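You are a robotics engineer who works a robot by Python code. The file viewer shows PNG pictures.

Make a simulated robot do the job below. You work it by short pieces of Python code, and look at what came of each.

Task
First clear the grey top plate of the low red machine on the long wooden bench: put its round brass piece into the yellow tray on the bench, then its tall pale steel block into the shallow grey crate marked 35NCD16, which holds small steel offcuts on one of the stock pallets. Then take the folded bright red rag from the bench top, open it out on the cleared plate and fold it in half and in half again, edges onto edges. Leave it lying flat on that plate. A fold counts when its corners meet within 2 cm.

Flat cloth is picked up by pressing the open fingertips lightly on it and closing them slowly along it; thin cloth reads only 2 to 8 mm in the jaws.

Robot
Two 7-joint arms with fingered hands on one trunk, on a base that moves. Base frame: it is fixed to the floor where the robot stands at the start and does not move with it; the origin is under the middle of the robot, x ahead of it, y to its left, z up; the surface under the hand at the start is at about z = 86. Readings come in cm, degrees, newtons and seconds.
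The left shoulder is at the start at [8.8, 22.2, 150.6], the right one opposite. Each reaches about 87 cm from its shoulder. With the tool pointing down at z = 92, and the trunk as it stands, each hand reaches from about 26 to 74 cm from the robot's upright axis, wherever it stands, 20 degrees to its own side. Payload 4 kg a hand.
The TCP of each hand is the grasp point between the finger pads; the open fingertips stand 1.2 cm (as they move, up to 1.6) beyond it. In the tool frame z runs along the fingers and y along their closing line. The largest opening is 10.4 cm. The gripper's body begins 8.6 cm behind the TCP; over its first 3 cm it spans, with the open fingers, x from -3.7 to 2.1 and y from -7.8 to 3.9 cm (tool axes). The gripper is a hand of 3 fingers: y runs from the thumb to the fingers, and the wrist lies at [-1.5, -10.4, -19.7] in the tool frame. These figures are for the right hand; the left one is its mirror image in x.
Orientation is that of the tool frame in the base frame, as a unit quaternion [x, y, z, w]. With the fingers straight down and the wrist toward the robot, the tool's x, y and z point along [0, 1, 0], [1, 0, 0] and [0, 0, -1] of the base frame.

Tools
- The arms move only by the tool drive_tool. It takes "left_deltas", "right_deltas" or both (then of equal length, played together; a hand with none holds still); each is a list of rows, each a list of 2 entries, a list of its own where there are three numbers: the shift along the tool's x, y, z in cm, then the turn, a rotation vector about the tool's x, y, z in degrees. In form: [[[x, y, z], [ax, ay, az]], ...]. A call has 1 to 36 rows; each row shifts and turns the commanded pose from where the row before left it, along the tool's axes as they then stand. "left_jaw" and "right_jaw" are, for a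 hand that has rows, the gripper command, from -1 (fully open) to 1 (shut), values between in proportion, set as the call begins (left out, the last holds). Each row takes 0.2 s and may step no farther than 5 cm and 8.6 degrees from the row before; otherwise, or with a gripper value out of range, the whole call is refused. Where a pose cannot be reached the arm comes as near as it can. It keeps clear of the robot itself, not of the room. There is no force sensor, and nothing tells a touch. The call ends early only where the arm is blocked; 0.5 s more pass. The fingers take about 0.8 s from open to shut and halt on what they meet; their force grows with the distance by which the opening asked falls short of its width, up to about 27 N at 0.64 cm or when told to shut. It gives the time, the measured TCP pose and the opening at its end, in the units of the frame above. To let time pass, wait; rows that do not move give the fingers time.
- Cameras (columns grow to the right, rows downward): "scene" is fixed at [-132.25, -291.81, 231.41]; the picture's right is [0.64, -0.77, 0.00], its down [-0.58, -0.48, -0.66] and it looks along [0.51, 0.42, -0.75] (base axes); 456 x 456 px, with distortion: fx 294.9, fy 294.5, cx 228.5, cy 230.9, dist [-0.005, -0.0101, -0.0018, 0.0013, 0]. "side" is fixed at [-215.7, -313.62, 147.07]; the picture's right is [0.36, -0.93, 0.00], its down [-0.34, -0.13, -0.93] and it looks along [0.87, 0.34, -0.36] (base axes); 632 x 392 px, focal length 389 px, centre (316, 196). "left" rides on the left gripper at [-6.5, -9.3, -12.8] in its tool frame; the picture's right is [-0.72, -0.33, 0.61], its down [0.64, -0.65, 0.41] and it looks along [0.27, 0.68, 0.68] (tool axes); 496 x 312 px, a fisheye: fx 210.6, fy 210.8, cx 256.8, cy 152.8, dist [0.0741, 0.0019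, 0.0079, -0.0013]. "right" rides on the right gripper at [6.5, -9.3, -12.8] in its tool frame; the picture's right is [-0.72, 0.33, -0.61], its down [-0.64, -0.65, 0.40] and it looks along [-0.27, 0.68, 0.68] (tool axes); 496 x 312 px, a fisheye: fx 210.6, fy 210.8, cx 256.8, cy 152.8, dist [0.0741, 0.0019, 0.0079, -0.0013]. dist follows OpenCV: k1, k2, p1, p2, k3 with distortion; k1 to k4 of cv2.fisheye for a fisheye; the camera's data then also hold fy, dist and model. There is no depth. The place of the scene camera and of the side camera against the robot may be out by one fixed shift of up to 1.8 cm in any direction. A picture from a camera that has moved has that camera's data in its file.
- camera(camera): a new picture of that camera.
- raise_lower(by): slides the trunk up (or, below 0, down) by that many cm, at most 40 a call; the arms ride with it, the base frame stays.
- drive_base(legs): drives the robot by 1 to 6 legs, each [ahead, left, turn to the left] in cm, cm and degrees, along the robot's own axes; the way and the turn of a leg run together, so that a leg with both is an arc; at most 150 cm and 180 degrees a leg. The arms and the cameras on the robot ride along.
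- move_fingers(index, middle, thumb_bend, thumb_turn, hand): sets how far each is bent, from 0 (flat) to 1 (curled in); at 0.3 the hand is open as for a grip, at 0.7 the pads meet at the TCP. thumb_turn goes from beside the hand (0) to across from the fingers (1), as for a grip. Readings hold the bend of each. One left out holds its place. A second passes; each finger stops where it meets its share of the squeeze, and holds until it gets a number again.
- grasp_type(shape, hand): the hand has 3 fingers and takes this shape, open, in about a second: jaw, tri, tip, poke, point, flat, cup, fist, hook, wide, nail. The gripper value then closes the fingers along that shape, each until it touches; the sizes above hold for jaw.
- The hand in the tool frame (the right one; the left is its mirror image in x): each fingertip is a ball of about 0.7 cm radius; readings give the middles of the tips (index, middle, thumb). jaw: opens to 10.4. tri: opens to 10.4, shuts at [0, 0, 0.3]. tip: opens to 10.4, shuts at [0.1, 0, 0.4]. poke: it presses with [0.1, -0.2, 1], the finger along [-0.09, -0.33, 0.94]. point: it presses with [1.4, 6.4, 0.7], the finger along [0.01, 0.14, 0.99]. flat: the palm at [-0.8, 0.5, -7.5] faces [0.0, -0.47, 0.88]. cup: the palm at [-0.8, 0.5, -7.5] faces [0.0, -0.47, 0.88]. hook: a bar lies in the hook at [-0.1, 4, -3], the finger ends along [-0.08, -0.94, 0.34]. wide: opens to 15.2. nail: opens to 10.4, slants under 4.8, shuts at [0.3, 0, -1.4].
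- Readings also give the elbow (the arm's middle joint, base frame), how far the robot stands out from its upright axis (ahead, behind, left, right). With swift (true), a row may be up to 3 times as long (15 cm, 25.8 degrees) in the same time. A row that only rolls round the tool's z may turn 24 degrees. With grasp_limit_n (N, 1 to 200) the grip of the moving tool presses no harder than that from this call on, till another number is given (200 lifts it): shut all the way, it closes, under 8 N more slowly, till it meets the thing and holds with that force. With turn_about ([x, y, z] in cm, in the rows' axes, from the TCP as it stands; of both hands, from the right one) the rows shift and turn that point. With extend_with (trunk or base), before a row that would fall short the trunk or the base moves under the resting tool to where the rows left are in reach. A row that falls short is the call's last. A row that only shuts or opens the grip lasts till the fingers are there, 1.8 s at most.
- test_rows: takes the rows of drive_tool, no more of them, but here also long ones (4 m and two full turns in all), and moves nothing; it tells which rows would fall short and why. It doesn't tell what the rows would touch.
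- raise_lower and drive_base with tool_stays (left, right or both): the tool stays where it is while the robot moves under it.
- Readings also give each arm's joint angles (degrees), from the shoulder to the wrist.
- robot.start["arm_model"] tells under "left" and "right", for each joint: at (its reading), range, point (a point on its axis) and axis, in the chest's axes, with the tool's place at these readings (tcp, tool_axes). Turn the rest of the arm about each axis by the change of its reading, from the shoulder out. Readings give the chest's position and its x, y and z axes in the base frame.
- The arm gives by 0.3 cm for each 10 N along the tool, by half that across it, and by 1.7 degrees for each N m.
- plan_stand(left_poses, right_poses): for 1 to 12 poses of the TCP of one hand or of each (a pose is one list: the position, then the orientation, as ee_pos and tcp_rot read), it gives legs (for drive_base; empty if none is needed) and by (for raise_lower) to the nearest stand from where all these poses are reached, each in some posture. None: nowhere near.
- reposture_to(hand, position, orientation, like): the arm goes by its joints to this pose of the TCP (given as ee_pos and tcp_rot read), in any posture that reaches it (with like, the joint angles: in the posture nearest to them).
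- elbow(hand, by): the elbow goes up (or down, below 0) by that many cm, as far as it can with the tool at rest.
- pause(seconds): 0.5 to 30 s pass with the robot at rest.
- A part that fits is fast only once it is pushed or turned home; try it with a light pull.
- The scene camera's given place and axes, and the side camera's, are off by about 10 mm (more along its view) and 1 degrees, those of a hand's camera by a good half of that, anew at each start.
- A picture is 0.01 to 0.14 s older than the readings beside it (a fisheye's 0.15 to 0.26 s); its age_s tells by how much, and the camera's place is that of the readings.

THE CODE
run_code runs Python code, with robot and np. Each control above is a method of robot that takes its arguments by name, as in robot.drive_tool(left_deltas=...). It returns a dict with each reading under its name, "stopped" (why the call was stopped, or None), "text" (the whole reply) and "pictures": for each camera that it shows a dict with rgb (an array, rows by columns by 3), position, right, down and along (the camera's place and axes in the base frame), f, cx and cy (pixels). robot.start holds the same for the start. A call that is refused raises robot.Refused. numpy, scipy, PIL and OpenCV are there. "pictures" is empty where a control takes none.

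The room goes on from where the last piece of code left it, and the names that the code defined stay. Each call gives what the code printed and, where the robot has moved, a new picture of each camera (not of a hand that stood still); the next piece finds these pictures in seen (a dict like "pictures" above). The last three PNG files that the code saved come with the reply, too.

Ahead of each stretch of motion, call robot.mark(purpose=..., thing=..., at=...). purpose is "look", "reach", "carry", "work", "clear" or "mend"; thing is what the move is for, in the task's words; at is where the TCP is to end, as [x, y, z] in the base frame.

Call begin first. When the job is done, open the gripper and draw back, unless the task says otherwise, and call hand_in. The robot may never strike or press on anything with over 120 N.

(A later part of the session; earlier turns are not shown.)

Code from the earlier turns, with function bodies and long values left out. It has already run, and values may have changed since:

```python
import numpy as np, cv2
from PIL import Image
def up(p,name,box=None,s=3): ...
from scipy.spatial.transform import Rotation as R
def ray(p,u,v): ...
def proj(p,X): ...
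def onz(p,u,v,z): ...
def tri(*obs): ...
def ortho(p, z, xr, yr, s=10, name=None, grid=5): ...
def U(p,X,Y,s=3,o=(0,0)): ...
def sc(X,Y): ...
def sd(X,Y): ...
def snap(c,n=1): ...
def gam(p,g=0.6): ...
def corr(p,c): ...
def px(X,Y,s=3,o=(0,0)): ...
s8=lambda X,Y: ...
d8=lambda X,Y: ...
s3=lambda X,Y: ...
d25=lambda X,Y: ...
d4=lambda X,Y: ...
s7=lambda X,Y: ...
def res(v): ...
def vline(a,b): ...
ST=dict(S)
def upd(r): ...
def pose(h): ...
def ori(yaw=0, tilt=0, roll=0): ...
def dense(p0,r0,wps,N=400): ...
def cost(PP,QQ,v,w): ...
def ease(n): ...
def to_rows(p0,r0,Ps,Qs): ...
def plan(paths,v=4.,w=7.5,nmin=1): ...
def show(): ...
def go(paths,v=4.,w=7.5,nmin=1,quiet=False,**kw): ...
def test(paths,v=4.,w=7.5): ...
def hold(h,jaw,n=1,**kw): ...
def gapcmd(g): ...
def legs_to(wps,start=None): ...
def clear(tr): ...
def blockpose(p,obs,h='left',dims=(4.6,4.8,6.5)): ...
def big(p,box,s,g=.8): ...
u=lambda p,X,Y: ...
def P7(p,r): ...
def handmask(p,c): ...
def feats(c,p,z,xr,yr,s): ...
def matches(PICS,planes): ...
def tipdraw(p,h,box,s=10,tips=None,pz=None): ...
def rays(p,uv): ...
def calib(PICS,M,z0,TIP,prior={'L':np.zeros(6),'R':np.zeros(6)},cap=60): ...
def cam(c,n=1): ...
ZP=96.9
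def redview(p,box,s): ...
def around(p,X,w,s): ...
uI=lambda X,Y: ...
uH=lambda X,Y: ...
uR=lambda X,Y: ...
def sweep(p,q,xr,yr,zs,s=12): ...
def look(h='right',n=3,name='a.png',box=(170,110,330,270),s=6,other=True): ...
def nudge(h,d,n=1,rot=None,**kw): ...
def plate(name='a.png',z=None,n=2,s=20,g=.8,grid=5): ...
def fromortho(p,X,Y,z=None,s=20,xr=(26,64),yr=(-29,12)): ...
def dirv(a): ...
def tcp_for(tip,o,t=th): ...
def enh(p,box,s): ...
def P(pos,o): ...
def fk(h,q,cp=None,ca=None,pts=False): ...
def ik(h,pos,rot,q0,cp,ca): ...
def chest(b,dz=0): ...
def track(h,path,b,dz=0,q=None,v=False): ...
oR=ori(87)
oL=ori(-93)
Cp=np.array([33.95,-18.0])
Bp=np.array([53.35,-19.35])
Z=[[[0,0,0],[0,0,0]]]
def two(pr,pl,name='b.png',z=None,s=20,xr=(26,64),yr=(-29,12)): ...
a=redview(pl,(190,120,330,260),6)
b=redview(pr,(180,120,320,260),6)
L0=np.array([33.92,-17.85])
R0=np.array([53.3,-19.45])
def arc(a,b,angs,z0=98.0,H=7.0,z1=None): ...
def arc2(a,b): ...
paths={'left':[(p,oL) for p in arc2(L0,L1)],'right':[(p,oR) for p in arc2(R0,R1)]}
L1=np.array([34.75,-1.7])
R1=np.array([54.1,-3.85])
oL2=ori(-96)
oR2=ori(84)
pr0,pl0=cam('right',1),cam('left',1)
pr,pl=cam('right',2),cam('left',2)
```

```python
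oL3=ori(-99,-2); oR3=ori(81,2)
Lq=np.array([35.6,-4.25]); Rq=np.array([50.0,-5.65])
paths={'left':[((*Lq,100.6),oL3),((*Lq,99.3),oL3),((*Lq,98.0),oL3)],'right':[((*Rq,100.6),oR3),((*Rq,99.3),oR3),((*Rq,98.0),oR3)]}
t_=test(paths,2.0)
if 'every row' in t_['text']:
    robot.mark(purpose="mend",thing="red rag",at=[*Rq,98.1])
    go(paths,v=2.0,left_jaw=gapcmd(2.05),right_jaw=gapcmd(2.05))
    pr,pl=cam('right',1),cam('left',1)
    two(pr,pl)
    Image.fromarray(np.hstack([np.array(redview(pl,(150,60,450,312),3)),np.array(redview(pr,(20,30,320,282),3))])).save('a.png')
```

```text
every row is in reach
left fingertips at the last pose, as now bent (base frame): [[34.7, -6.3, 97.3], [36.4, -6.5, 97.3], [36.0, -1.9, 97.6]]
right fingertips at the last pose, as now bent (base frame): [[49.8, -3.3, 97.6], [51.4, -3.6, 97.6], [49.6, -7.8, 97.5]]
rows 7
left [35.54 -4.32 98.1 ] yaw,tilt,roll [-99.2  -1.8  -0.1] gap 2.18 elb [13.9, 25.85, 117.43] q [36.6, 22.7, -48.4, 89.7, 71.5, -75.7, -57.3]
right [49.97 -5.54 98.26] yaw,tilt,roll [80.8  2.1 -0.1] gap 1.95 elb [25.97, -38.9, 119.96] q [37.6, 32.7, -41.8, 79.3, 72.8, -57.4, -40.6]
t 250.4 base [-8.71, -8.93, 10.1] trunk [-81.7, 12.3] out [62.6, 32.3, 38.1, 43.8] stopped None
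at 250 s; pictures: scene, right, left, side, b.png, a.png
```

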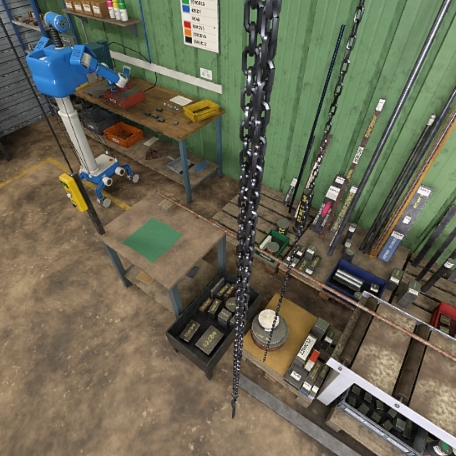

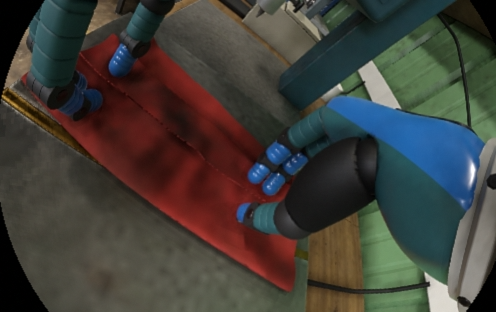

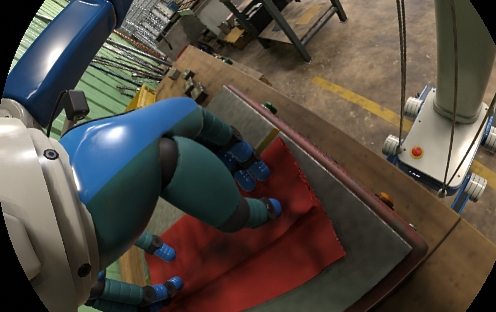

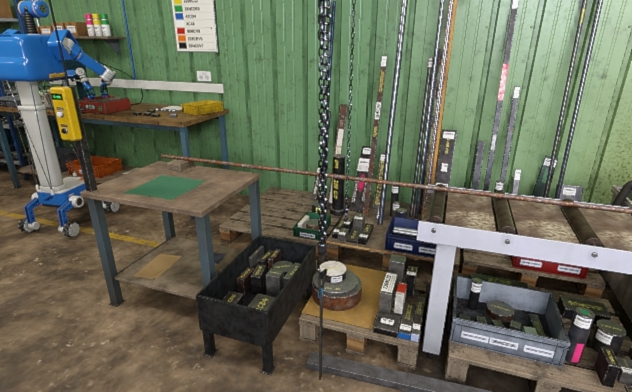

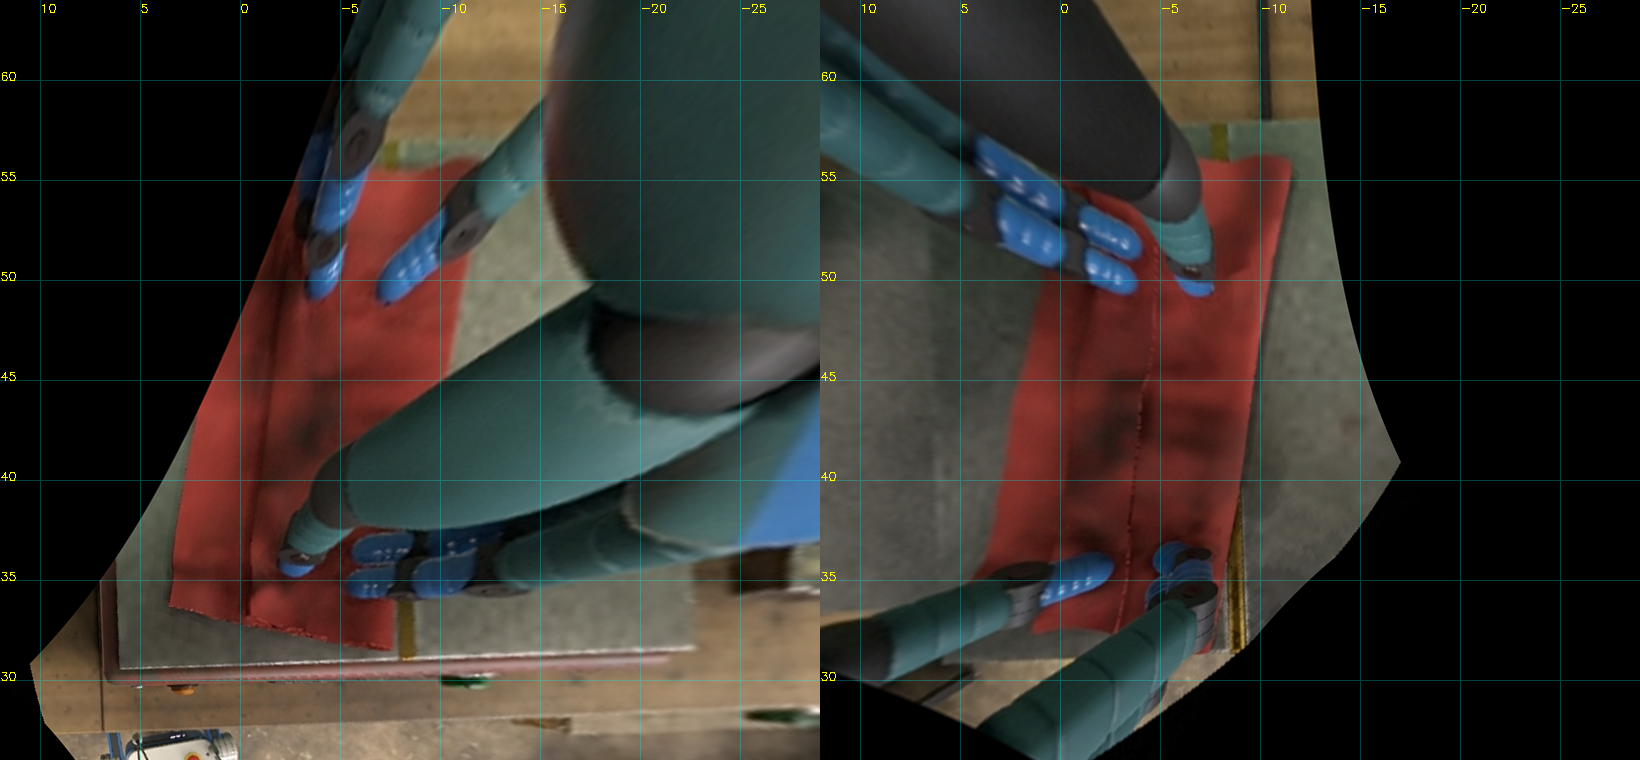

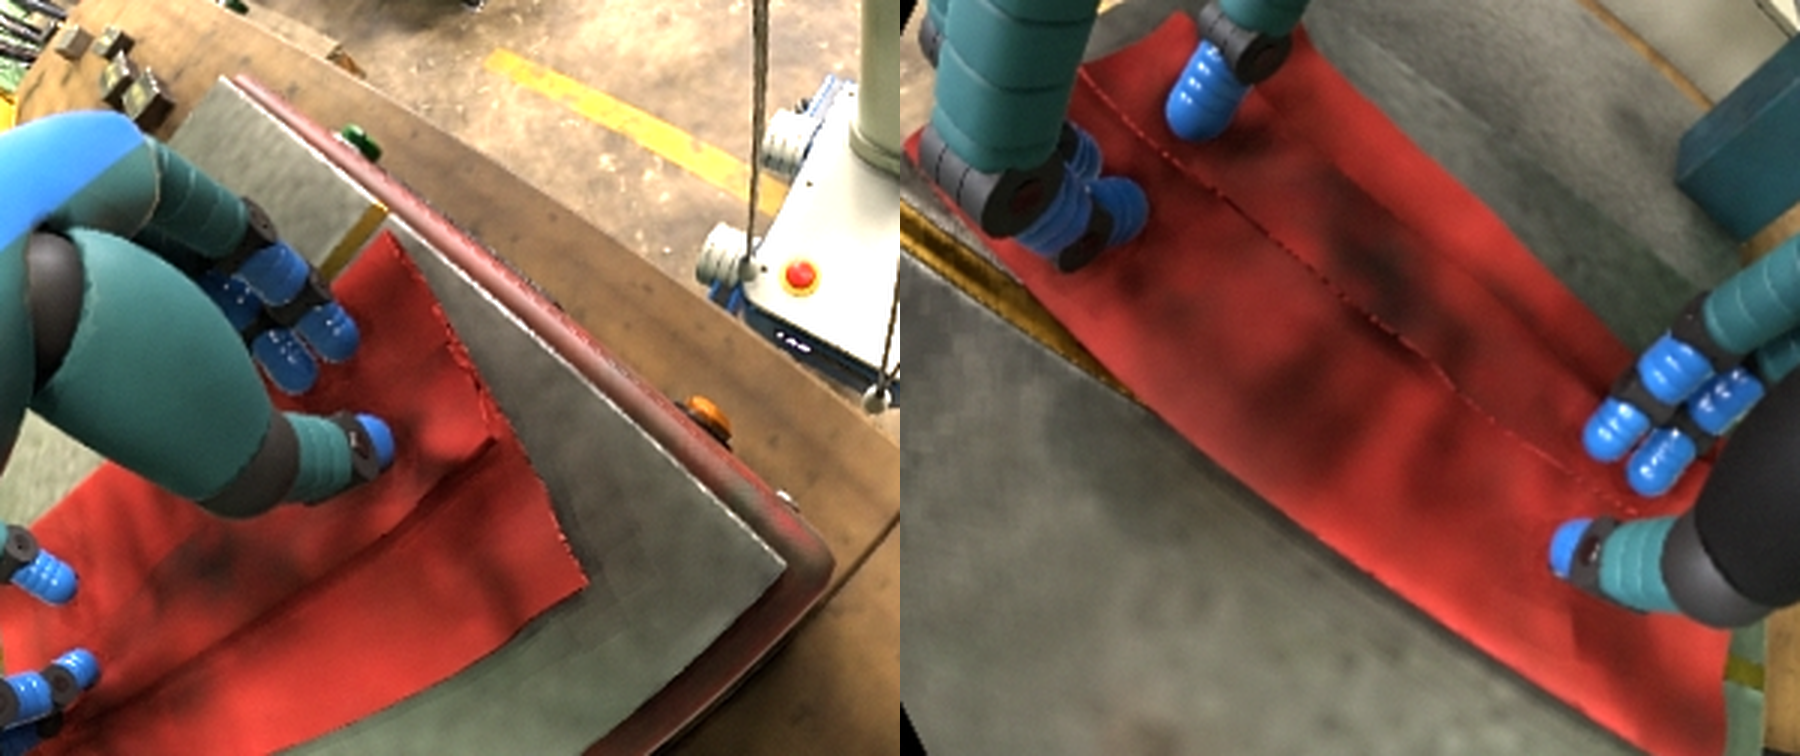

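```python
ey=np.array([np.sin(np.radians(9)),np.cos(np.radians(9)),0])
robot.mark(purpose="mend",thing="red rag",at=[Rq[0]+.4,Rq[1]+2.6,98.1])
pics=[]
for k,g in enumerate([3.8,5.5,7.2]):
    dl=pose('left')[1].inv().apply(ey*.86); dr=pose('right')[1].inv().apply(ey*.86)
    r=upd(robot.drive_tool(left_deltas=[[dl.tolist(),[0,0,0]]],right_deltas=[[dr.tolist(),[0,0,0]]],left_jaw=gapcmd(g),right_jaw=gapcmd(g)))
    pics.append((cam('right',1),cam('left',1)))
    print(ST['clock'],pose('left')[0],ST['left_finger_gap'],pose('right')[0],ST['right_finger_gap'])
pr,pl=pics[-1]; two(pr,pl)
Image.fromarray(np.vstack([np.hstack([np.array(redview(b,(150,100,400,312),3)),np.array(redview(a,(40,30,340,242),3))]) for a,b in pics])).save('a.png')
```

```text
251.2 [35.83 -3.32 98.15] 4.61 [50.03 -4.54 98.12] 4.22
252.7 [35.98 -2.57 98.16] 5.11 [50.35 -3.71 98.18] 5.13
254.0 [36.06 -1.84 98.16] 7.62 [50.37 -3.03 98.1 ] 7.05
at 254 s; pictures: scene, right, left, side, b.png, a.png
```

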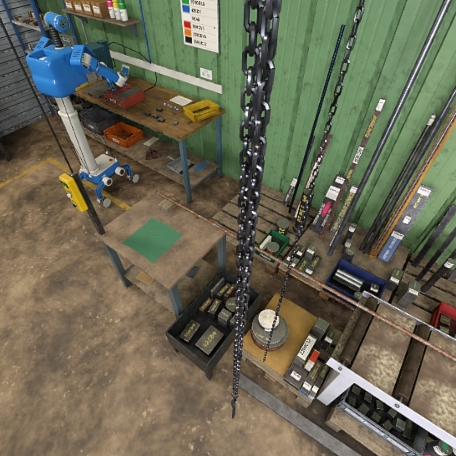

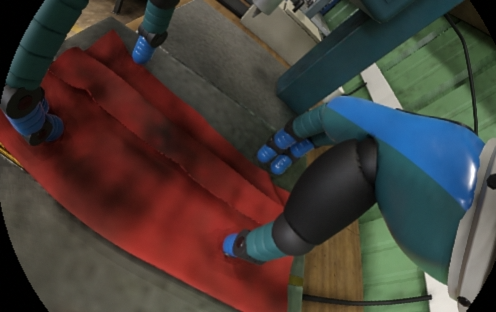

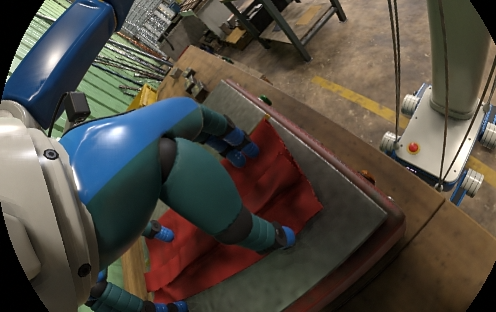

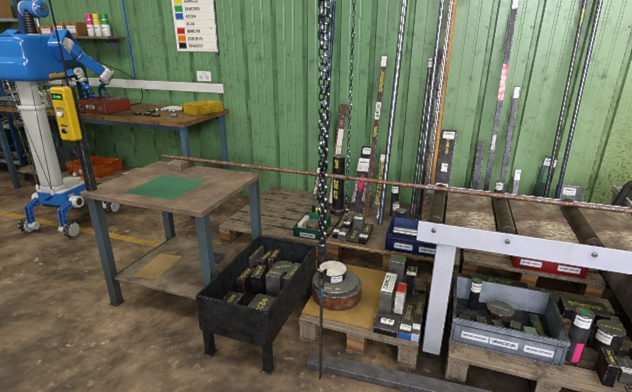

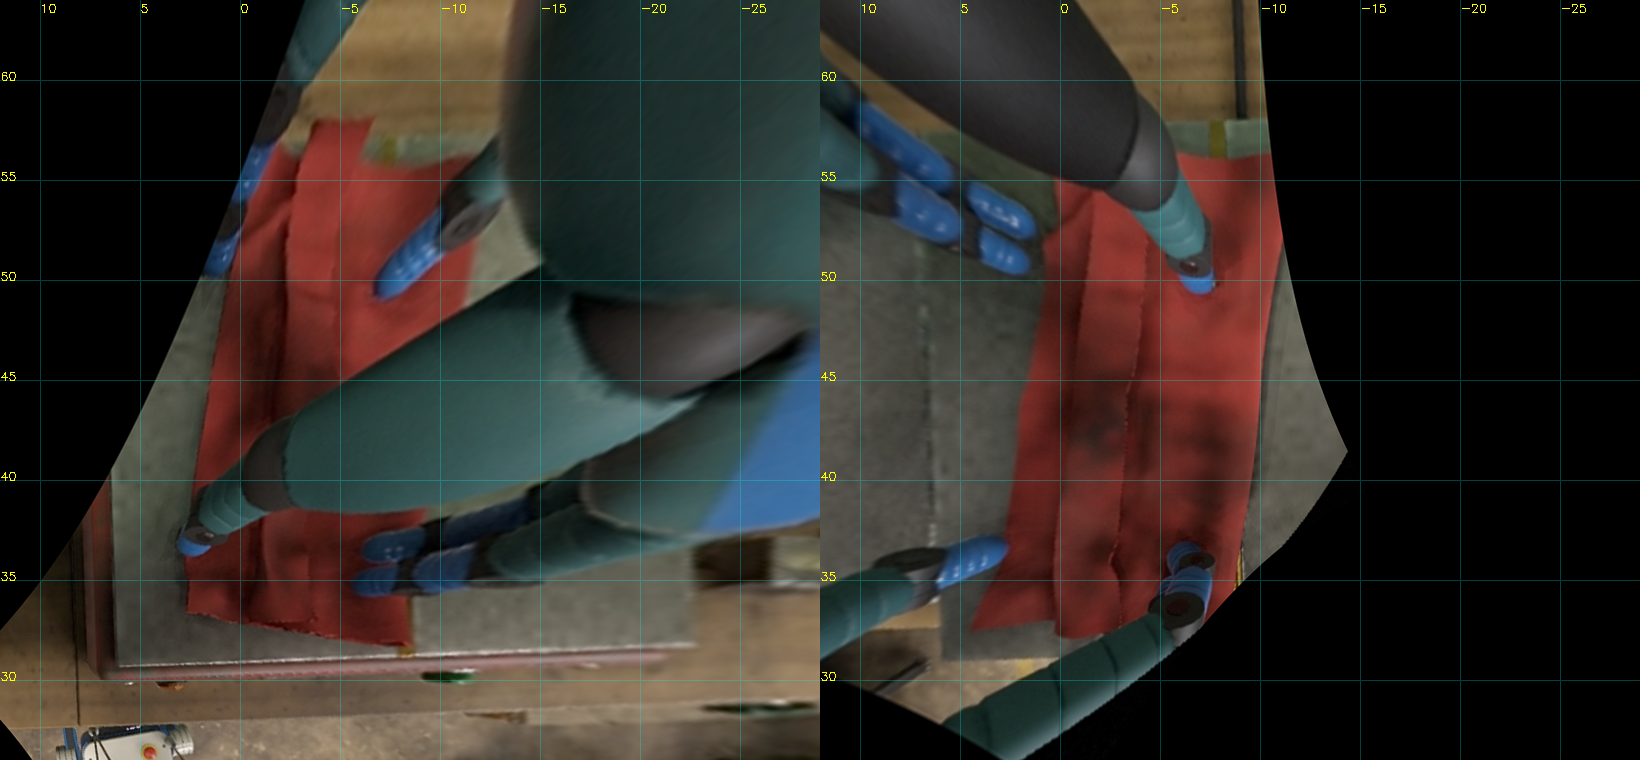

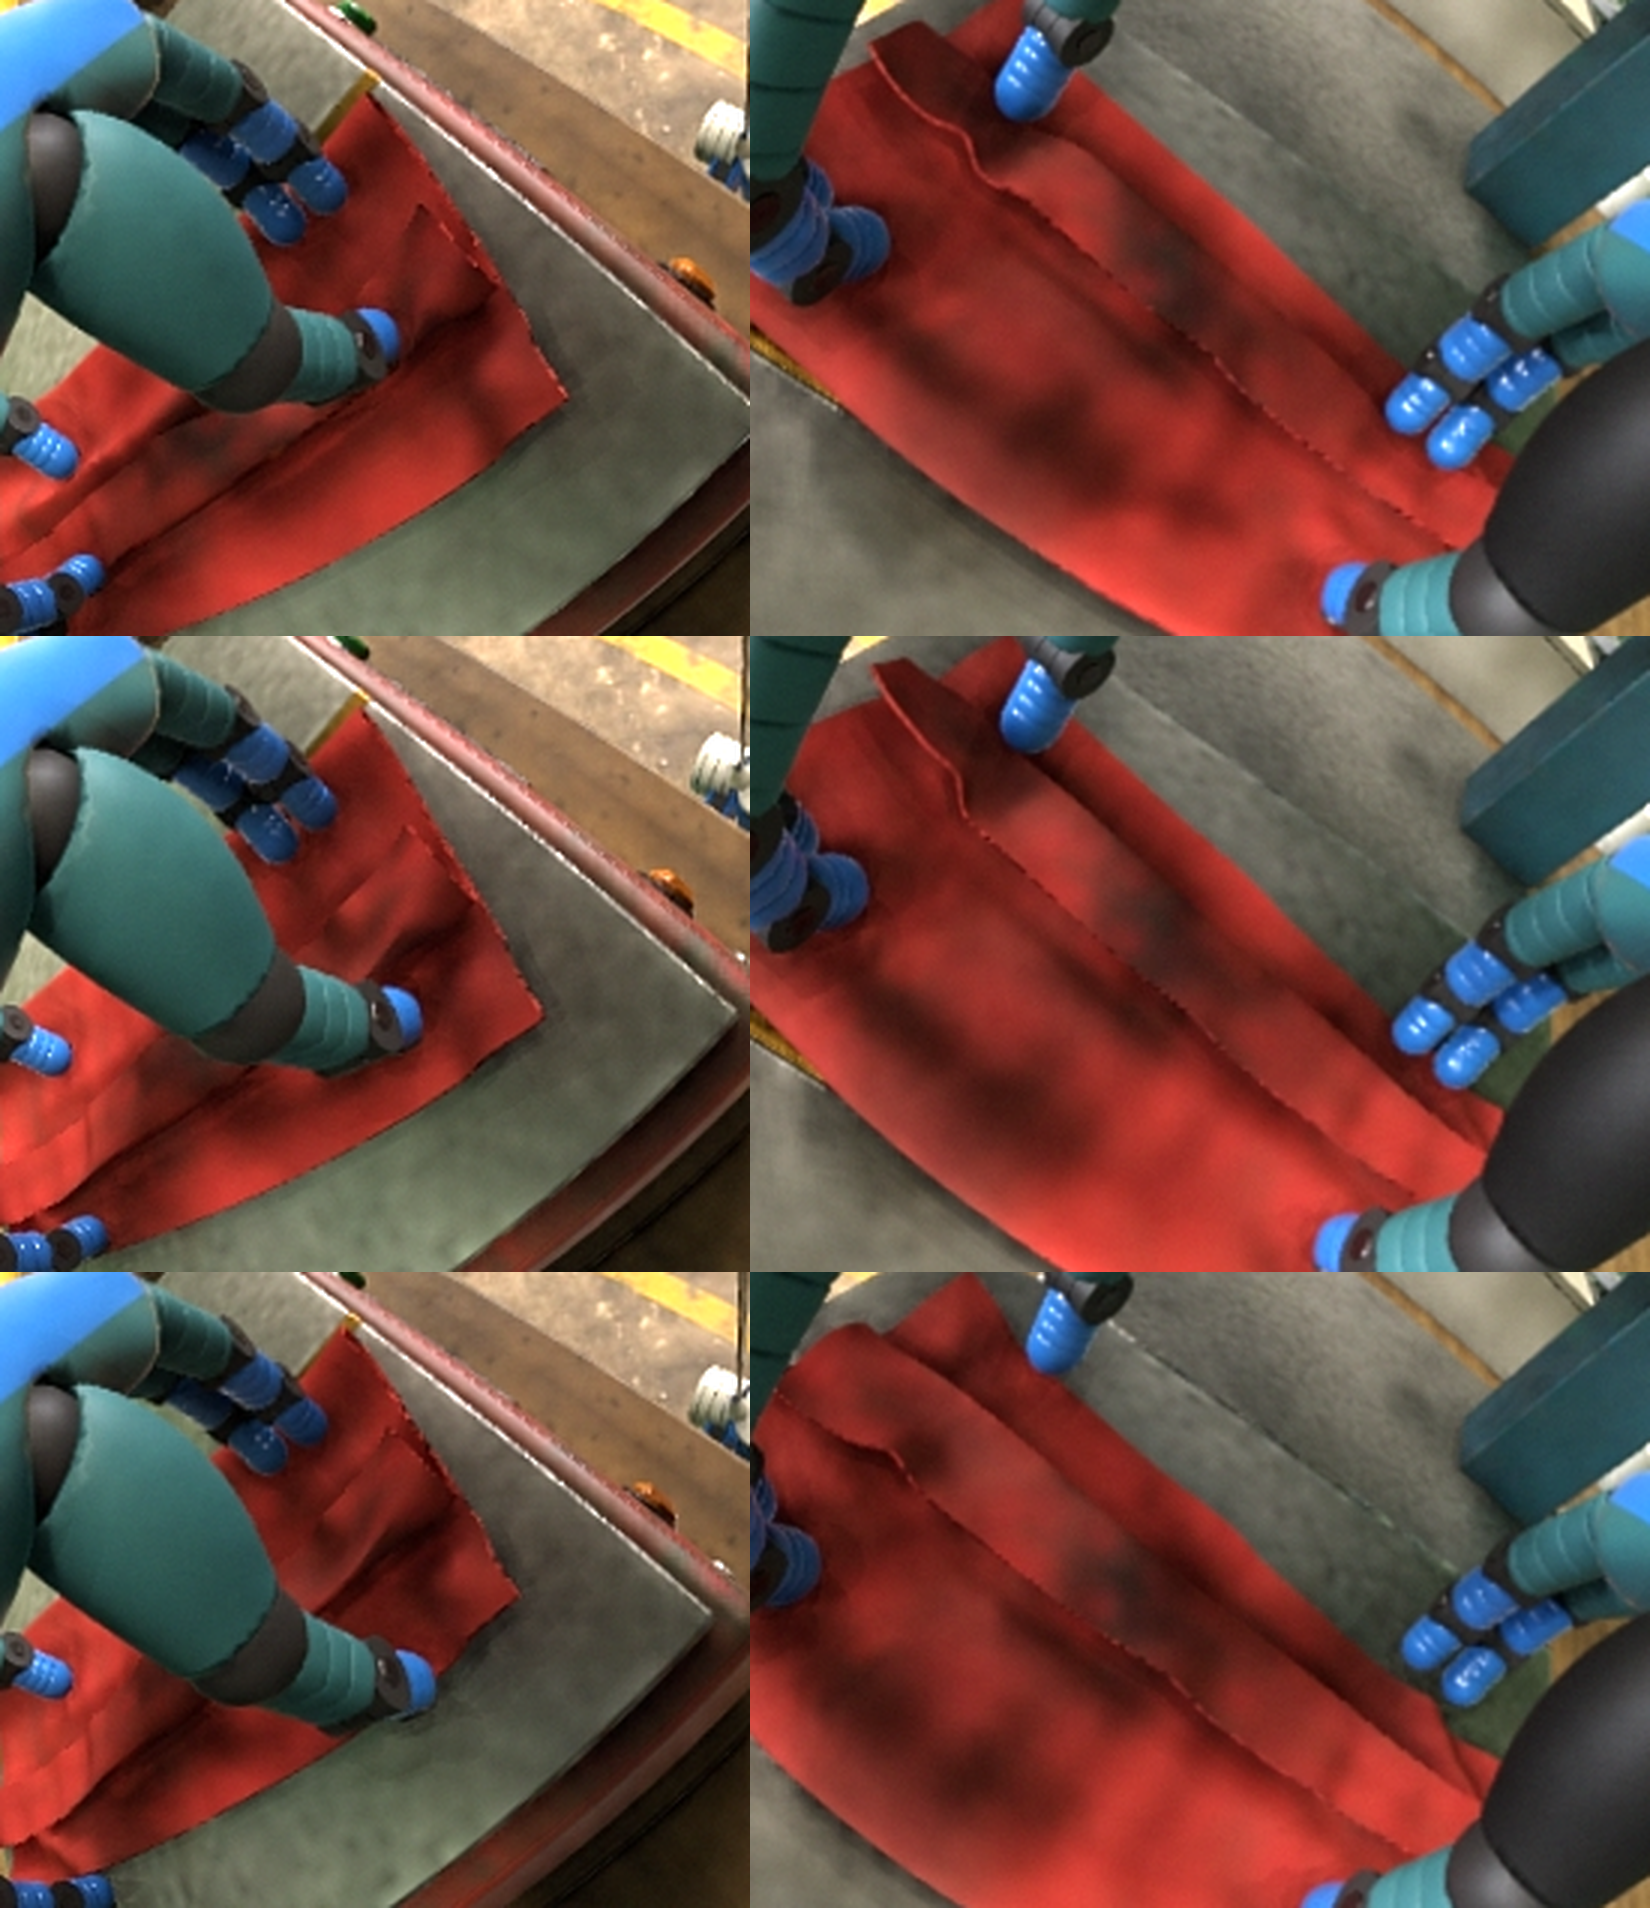

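```python
def xf(p,ang=9,c=(43,-6.8),t=(-0.3,-4.8)):
    Rz=R.from_euler('z',ang,degrees=True); c3=np.array([*c,0]); return Rz.apply(np.array(p,float)-c3)+c3+np.array([*t,0])
pL=pose('left')[0].copy(); pR=pose('right')[0].copy(); pL[2]=98.0; pR[2]=98.0
robot.mark(purpose="mend",thing="red rag",at=xf(pR).tolist())
go({'left':[(xf(pL),ori(-90,-2))],'right':[(xf(pR),ori(90,2))]},v=1.5)
pr,pl=cam('right',2),cam('left',2)
two(pr,pl,s=30,xr=(29,60),yr=(-20,4))
Image.fromarray(np.hstack([np.array(redview(pl,(120,90,370,312),4)),np.array(redview(pr,(30,30,330,252),4))])).save('a.png')
print(pl['position'],pr['position'])
```

```text
rows 5
left [35.08 -7.66 98.24] yaw,tilt,roll [-89.9  -1.6   0.7] gap 7.35 elb [13.5, 24.59, 115.84] q [34.7, 20.0, -49.6, 93.0, 63.3, -71.5, -44.6]
right [49.38 -6.57 98.24] yaw,tilt,roll [90.   1.8  0. ] gap 7.14 elb [26.37, -38.72, 120.51] q [38.8, 32.6, -41.4, 75.9, 79.5, -62.1, -53.1]
t 255.8 base [-8.72, -8.93, 10.1] trunk [-81.7, 12.3] out [63.1, 32.3, 36.7, 43.5] stopped None
[ 28.64   1.58 111.11] [ 42.9  -16.23 110.15]
at 256 s; pictures: scene, right, left, side, b.png
```

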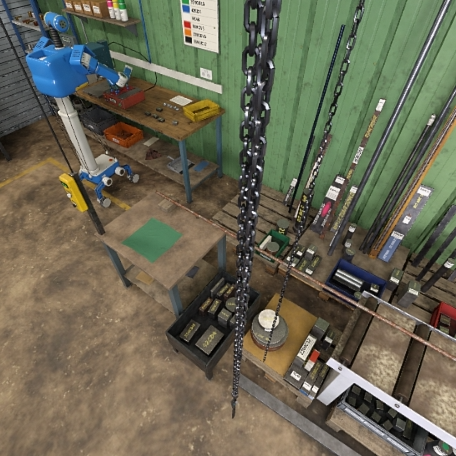

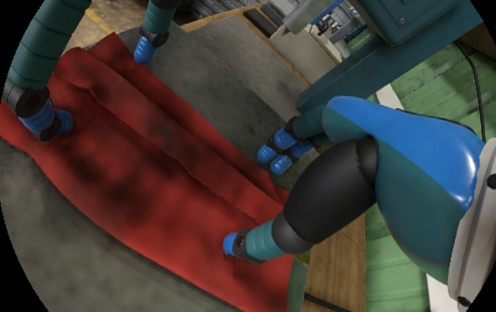

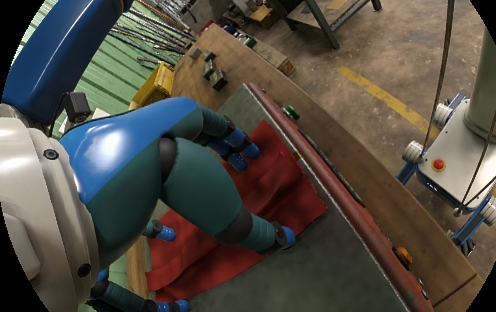

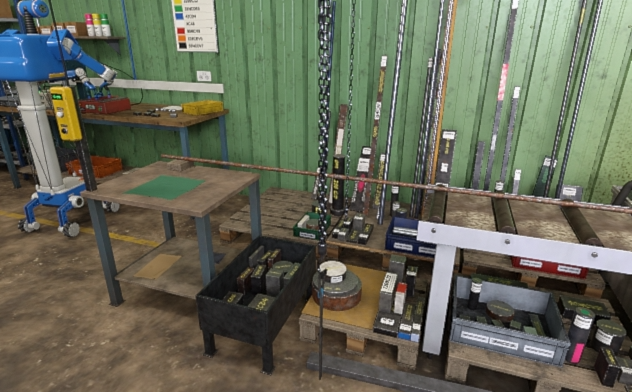

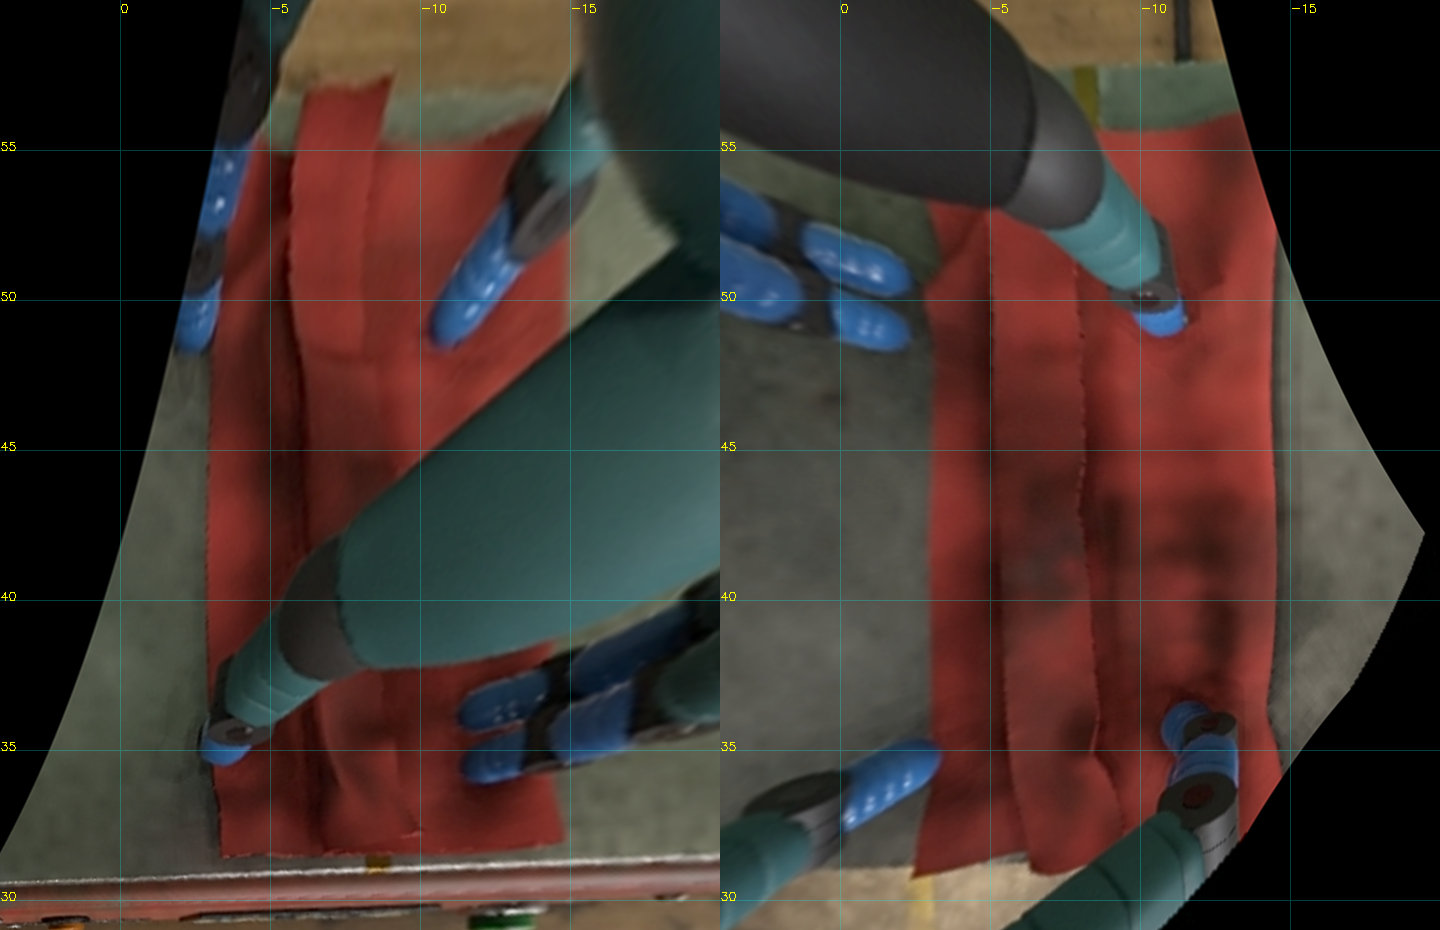

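```python
oL4=ori(-90,-10); oR4=ori(90,10)
tL=np.array([-0.52,2.8,0.35]); tR=np.array([0,-2.8,0.33])
fl=lambda y,z: tcp_for((34.9,y,z),oL4,tL)
fr=lambda y,z: tcp_for((53.0,y,z),oR4,tR)
pL=pose('left')[0]; pR=pose('right')[0]
paths={'left':[(pL+[0,0,1.6],ori(-90,-4)),(fl(-10.4,99.6),oL4),(fl(-10.2,98.0),oL4)],'right':[(pR+[0,0,1.8],ori(90,4)),(fr(-9.7,99.8),oR4),(fr(-9.5,98.0),oR4)]}
robot.mark(purpose="mend",thing="red rag",at=fr(-9.5,98.0).tolist())
go({k:v[:1] for k,v in paths.items()},v=2,quiet=True)
go({k:v[1:] for k,v in paths.items()},v=1.2,left_jaw=gapcmd(4),right_jaw=gapcmd(4))
def tips(h): p,o=pose(h); return (p+o.apply(np.array(ST[h+'_fingertips']))).round(2)
print(tips('left'),tips('right'))
pr,pl=cam('right',2),cam('left',2)
two(pr,pl,s=30,xr=(29,60),yr=(-20,4))
def pair(pr,pl,name='a.png'): Image.fromarray(np.hstack([np.array(redview(pl,(120,90,370,312),4)),np.array(redview(pr,(30,30,300,252),4))])).save(name)
pair(pr,pl)
```

```text
rows 6
left [35.38 -7.47 98.79] yaw,tilt,roll [-89.9  -9.8  -0.1] gap 4.04 elb [15.28, 23.31, 117.31] q [39.1, 18.6, -52.6, 93.1, 59.2, -77.2, -37.8]
right [53.21 -6.83 98.81] yaw,tilt,roll [90.1 10.  -0.1] gap 4.05 elb [26.86, -37.19, 120.64] q [39.9, 29.8, -35.4, 65.3, 88.4, -62.4, -66.7]
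t 259.6 base [-8.72, -8.93, 10.1] trunk [-81.7, 12.3] out [66.0, 32.3, 34.9, 42.2] stopped None
[[ 34.79 -10.08  97.95]
 [ 36.51 -10.01  97.95]
 [ 35.38  -4.64  98.95]] [[52.61 -4.07 98.94]
 [54.26 -4.13 98.88]
 [53.23 -9.64 98.03]]
at 260 s; pictures: scene, right, left, side, b.png
```

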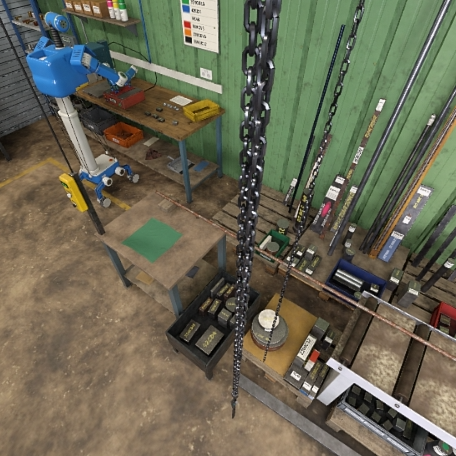

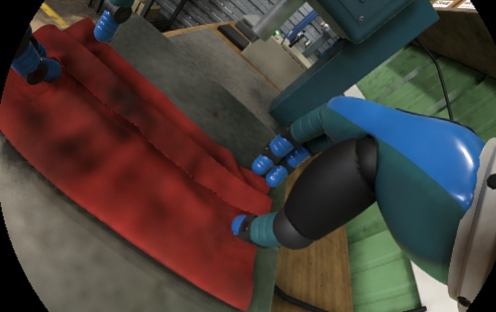

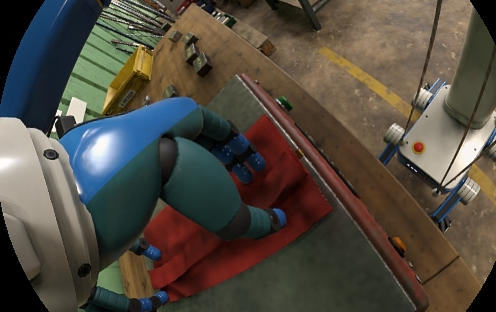

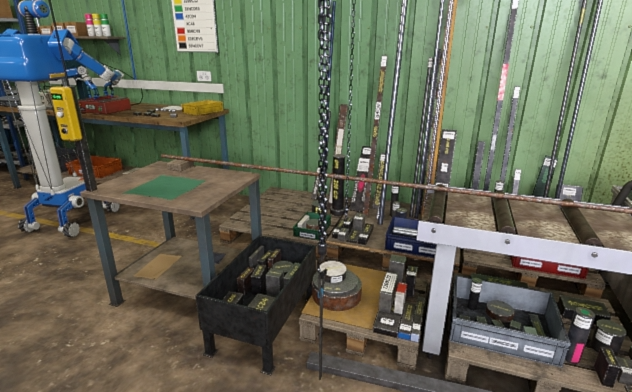

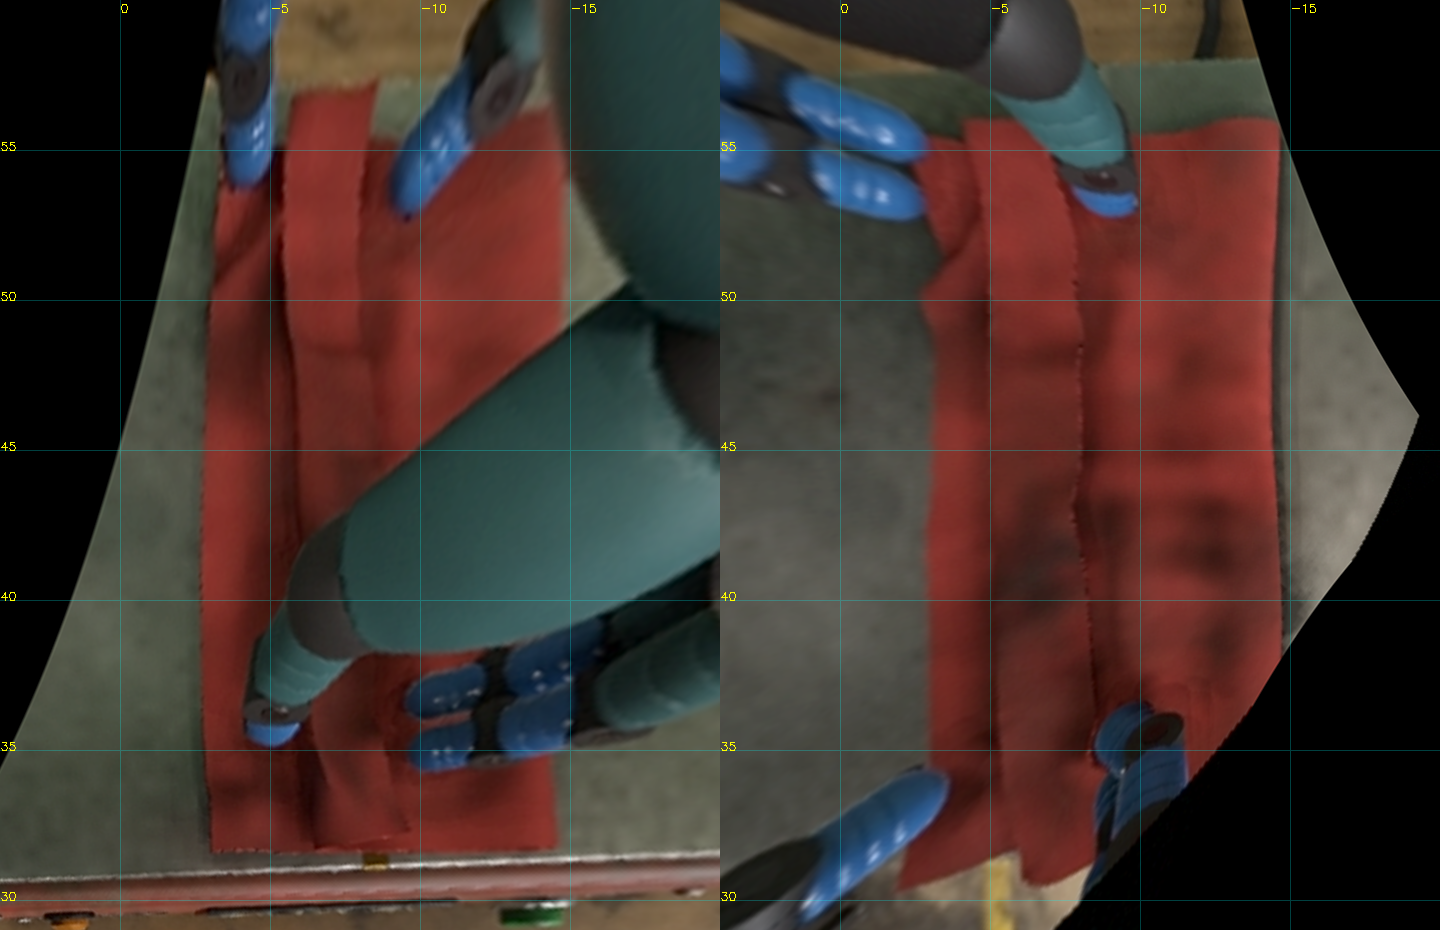

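```python
robot.mark(purpose="mend",thing="red rag",at=fr(-7.0,98.0).tolist())
go({'left':[(fl(-7.9,97.95),oL4)],'right':[(fr(-7.0,98.0),oR4)]},v=1.0)
print(tips('left'),tips('right'))
pr,pl=cam('right',2),cam('left',2)
two(pr,pl,s=30,xr=(29,60),yr=(-20,4)); pair(pr,pl)
```

```text
rows 4
left [35.36 -5.23 98.82] yaw,tilt,roll [-90.4 -10.1   0.2] gap 4.02 elb [14.92, 25.09, 117.68] q [38.1, 21.6, -51.8, 95.0, 60.2, -77.4, -39.6]
right [52.87 -4.38 98.78] yaw,tilt,roll [90.1 10.  -0.1] gap 4.05 elb [27.55, -35.78, 120.43] q [41.1, 27.4, -36.4, 64.5, 86.7, -61.2, -64.7]
t 260.9 base [-8.72, -8.93, 10.1] trunk [-81.7, 12.3] out [66.2, 32.3, 36.8, 40.8] stopped None
[[34.76 -7.83 97.96]
 [36.48 -7.78 97.98]
 [35.39 -2.4  99.  ]] [[52.27 -1.62 98.91]
 [53.92 -1.68 98.85]
 [52.89 -7.19 98.  ]]
at 261 s; pictures: scene, right, left, side, b.png
```

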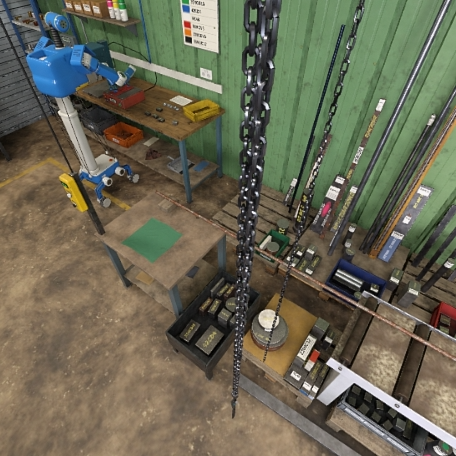

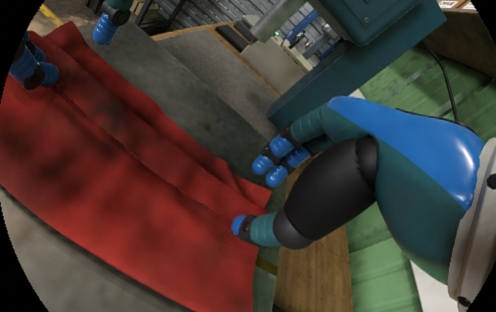

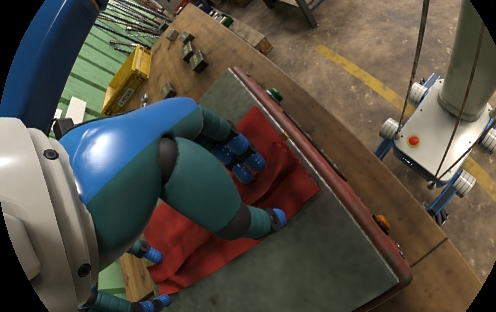

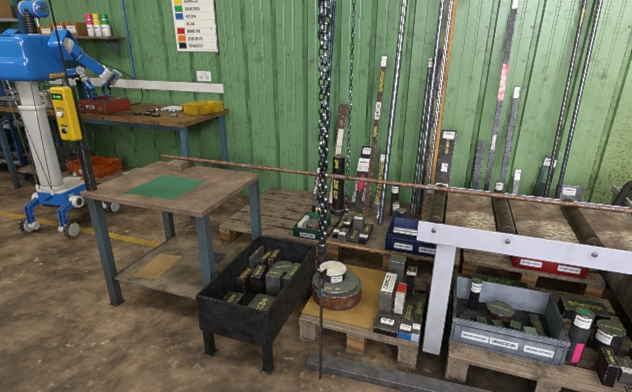

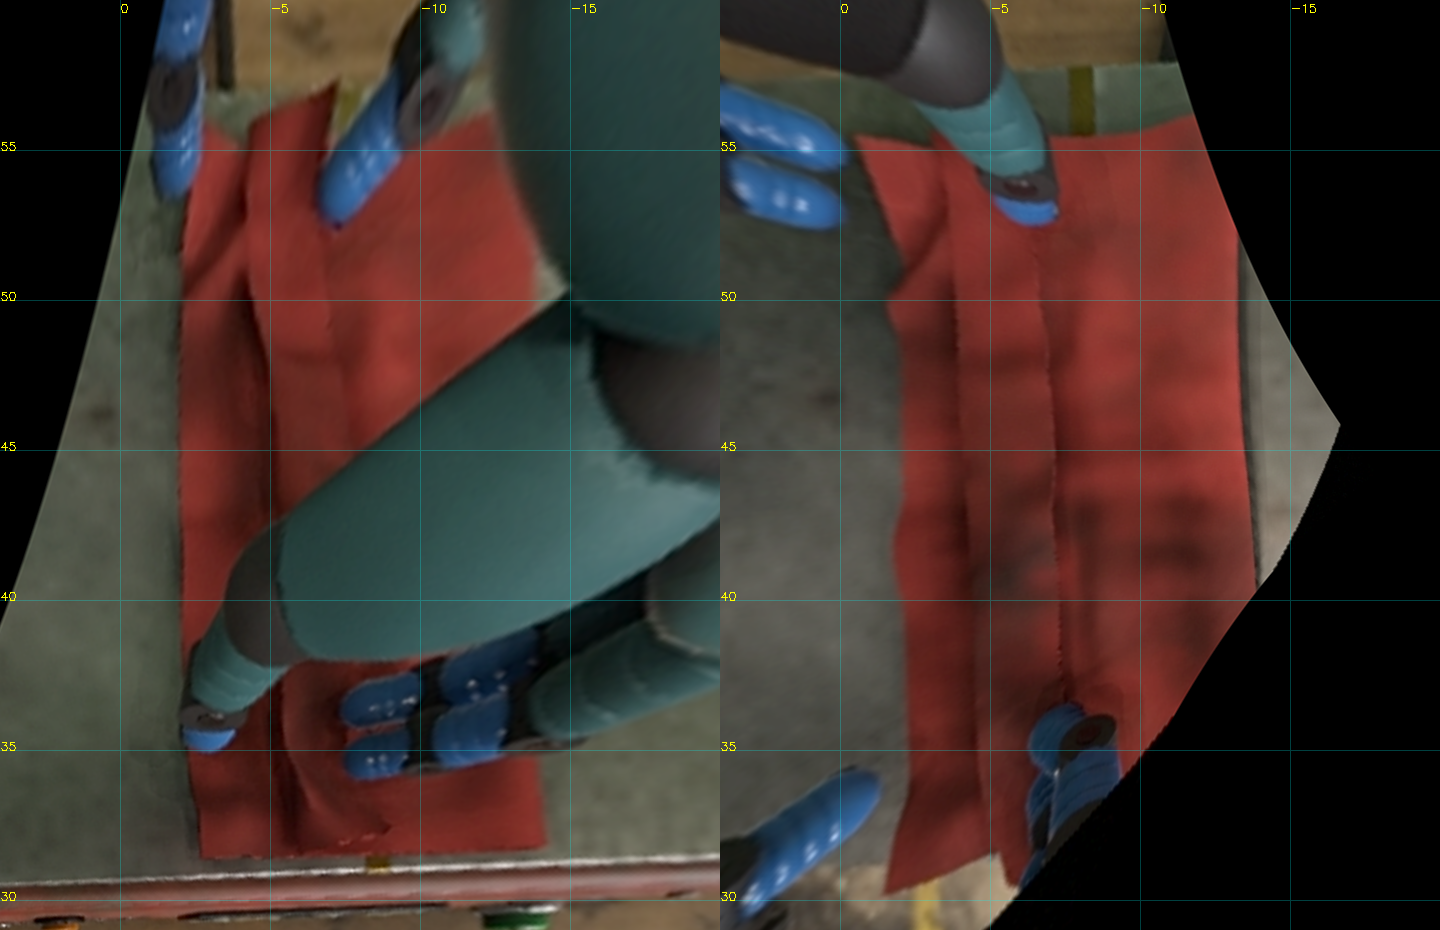

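```python
fl=lambda x,y,z: tcp_for((x,y,z),oL4,tL)
fr=lambda x,y,z: tcp_for((x,y,z),oR4,tR)
robot.mark(purpose="mend",thing="red rag",at=fr(55.4,-8.0,97.9).tolist())
go({'left':[(fl(34.8,-8.3,98.8),oL4),(fl(34.8,-10.3,98.7),oL4),(fl(34.8,-10.5,97.6),oL4)],'right':[(fr(53.1,-7.7,98.8),oR4),(fr(55.2,-8.3,98.8),oR4),(fr(55.4,-8.2,97.9),oR4)]},v=1.3)
print(tips('left'),tips('right'))
pr,pl=cam('right',2),cam('left',2)
two(pr,pl,s=30,xr=(29,60),yr=(-20,4))
def pair(pr,pl,name='a.png'):
    a=np.array(around(pl,tips('right')[2],36,12)); b=np.array(redview(pr,(180,150,324,294),6))
    H=max(a.shape[0],b.shape[0]); pad=lambda im: np.pad(im,((0,H-im.shape[0]),(0,0),(0,0)))
    Image.fromarray(np.hstack([pad(a),pad(b)])).save(name)
pair(pr,pl,'c.png')
```

```text
rows 5
left [35.22 -7.69 98.53] yaw,tilt,roll [-89.9  -9.8  -0.1] gap 4.1 elb [15.68, 23.13, 117.33] q [39.1, 18.1, -53.1, 92.5, 58.8, -76.7, -37.7]
right [55.41 -5.31 98.82] yaw,tilt,roll [90.1 10.1 -0.1] gap 4.05 elb [28.85, -34.45, 121.52] q [44.8, 26.3, -36.0, 55.9, 90.0, -62.6, -70.6]
t 262.5 base [-8.72, -8.93, 10.1] trunk [-81.7, 12.3] out [68.3, 32.3, 34.7, 39.6] stopped None
[[ 34.63 -10.3   97.69]
 [ 36.37 -10.32  97.73]
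 [ 35.22  -4.86  98.69]] [[54.81 -2.55 98.95]
 [56.46 -2.61 98.9 ]
 [55.43 -8.12 98.04]]
at 262 s; pictures: scene, right, left, side, b.png, c.png
```

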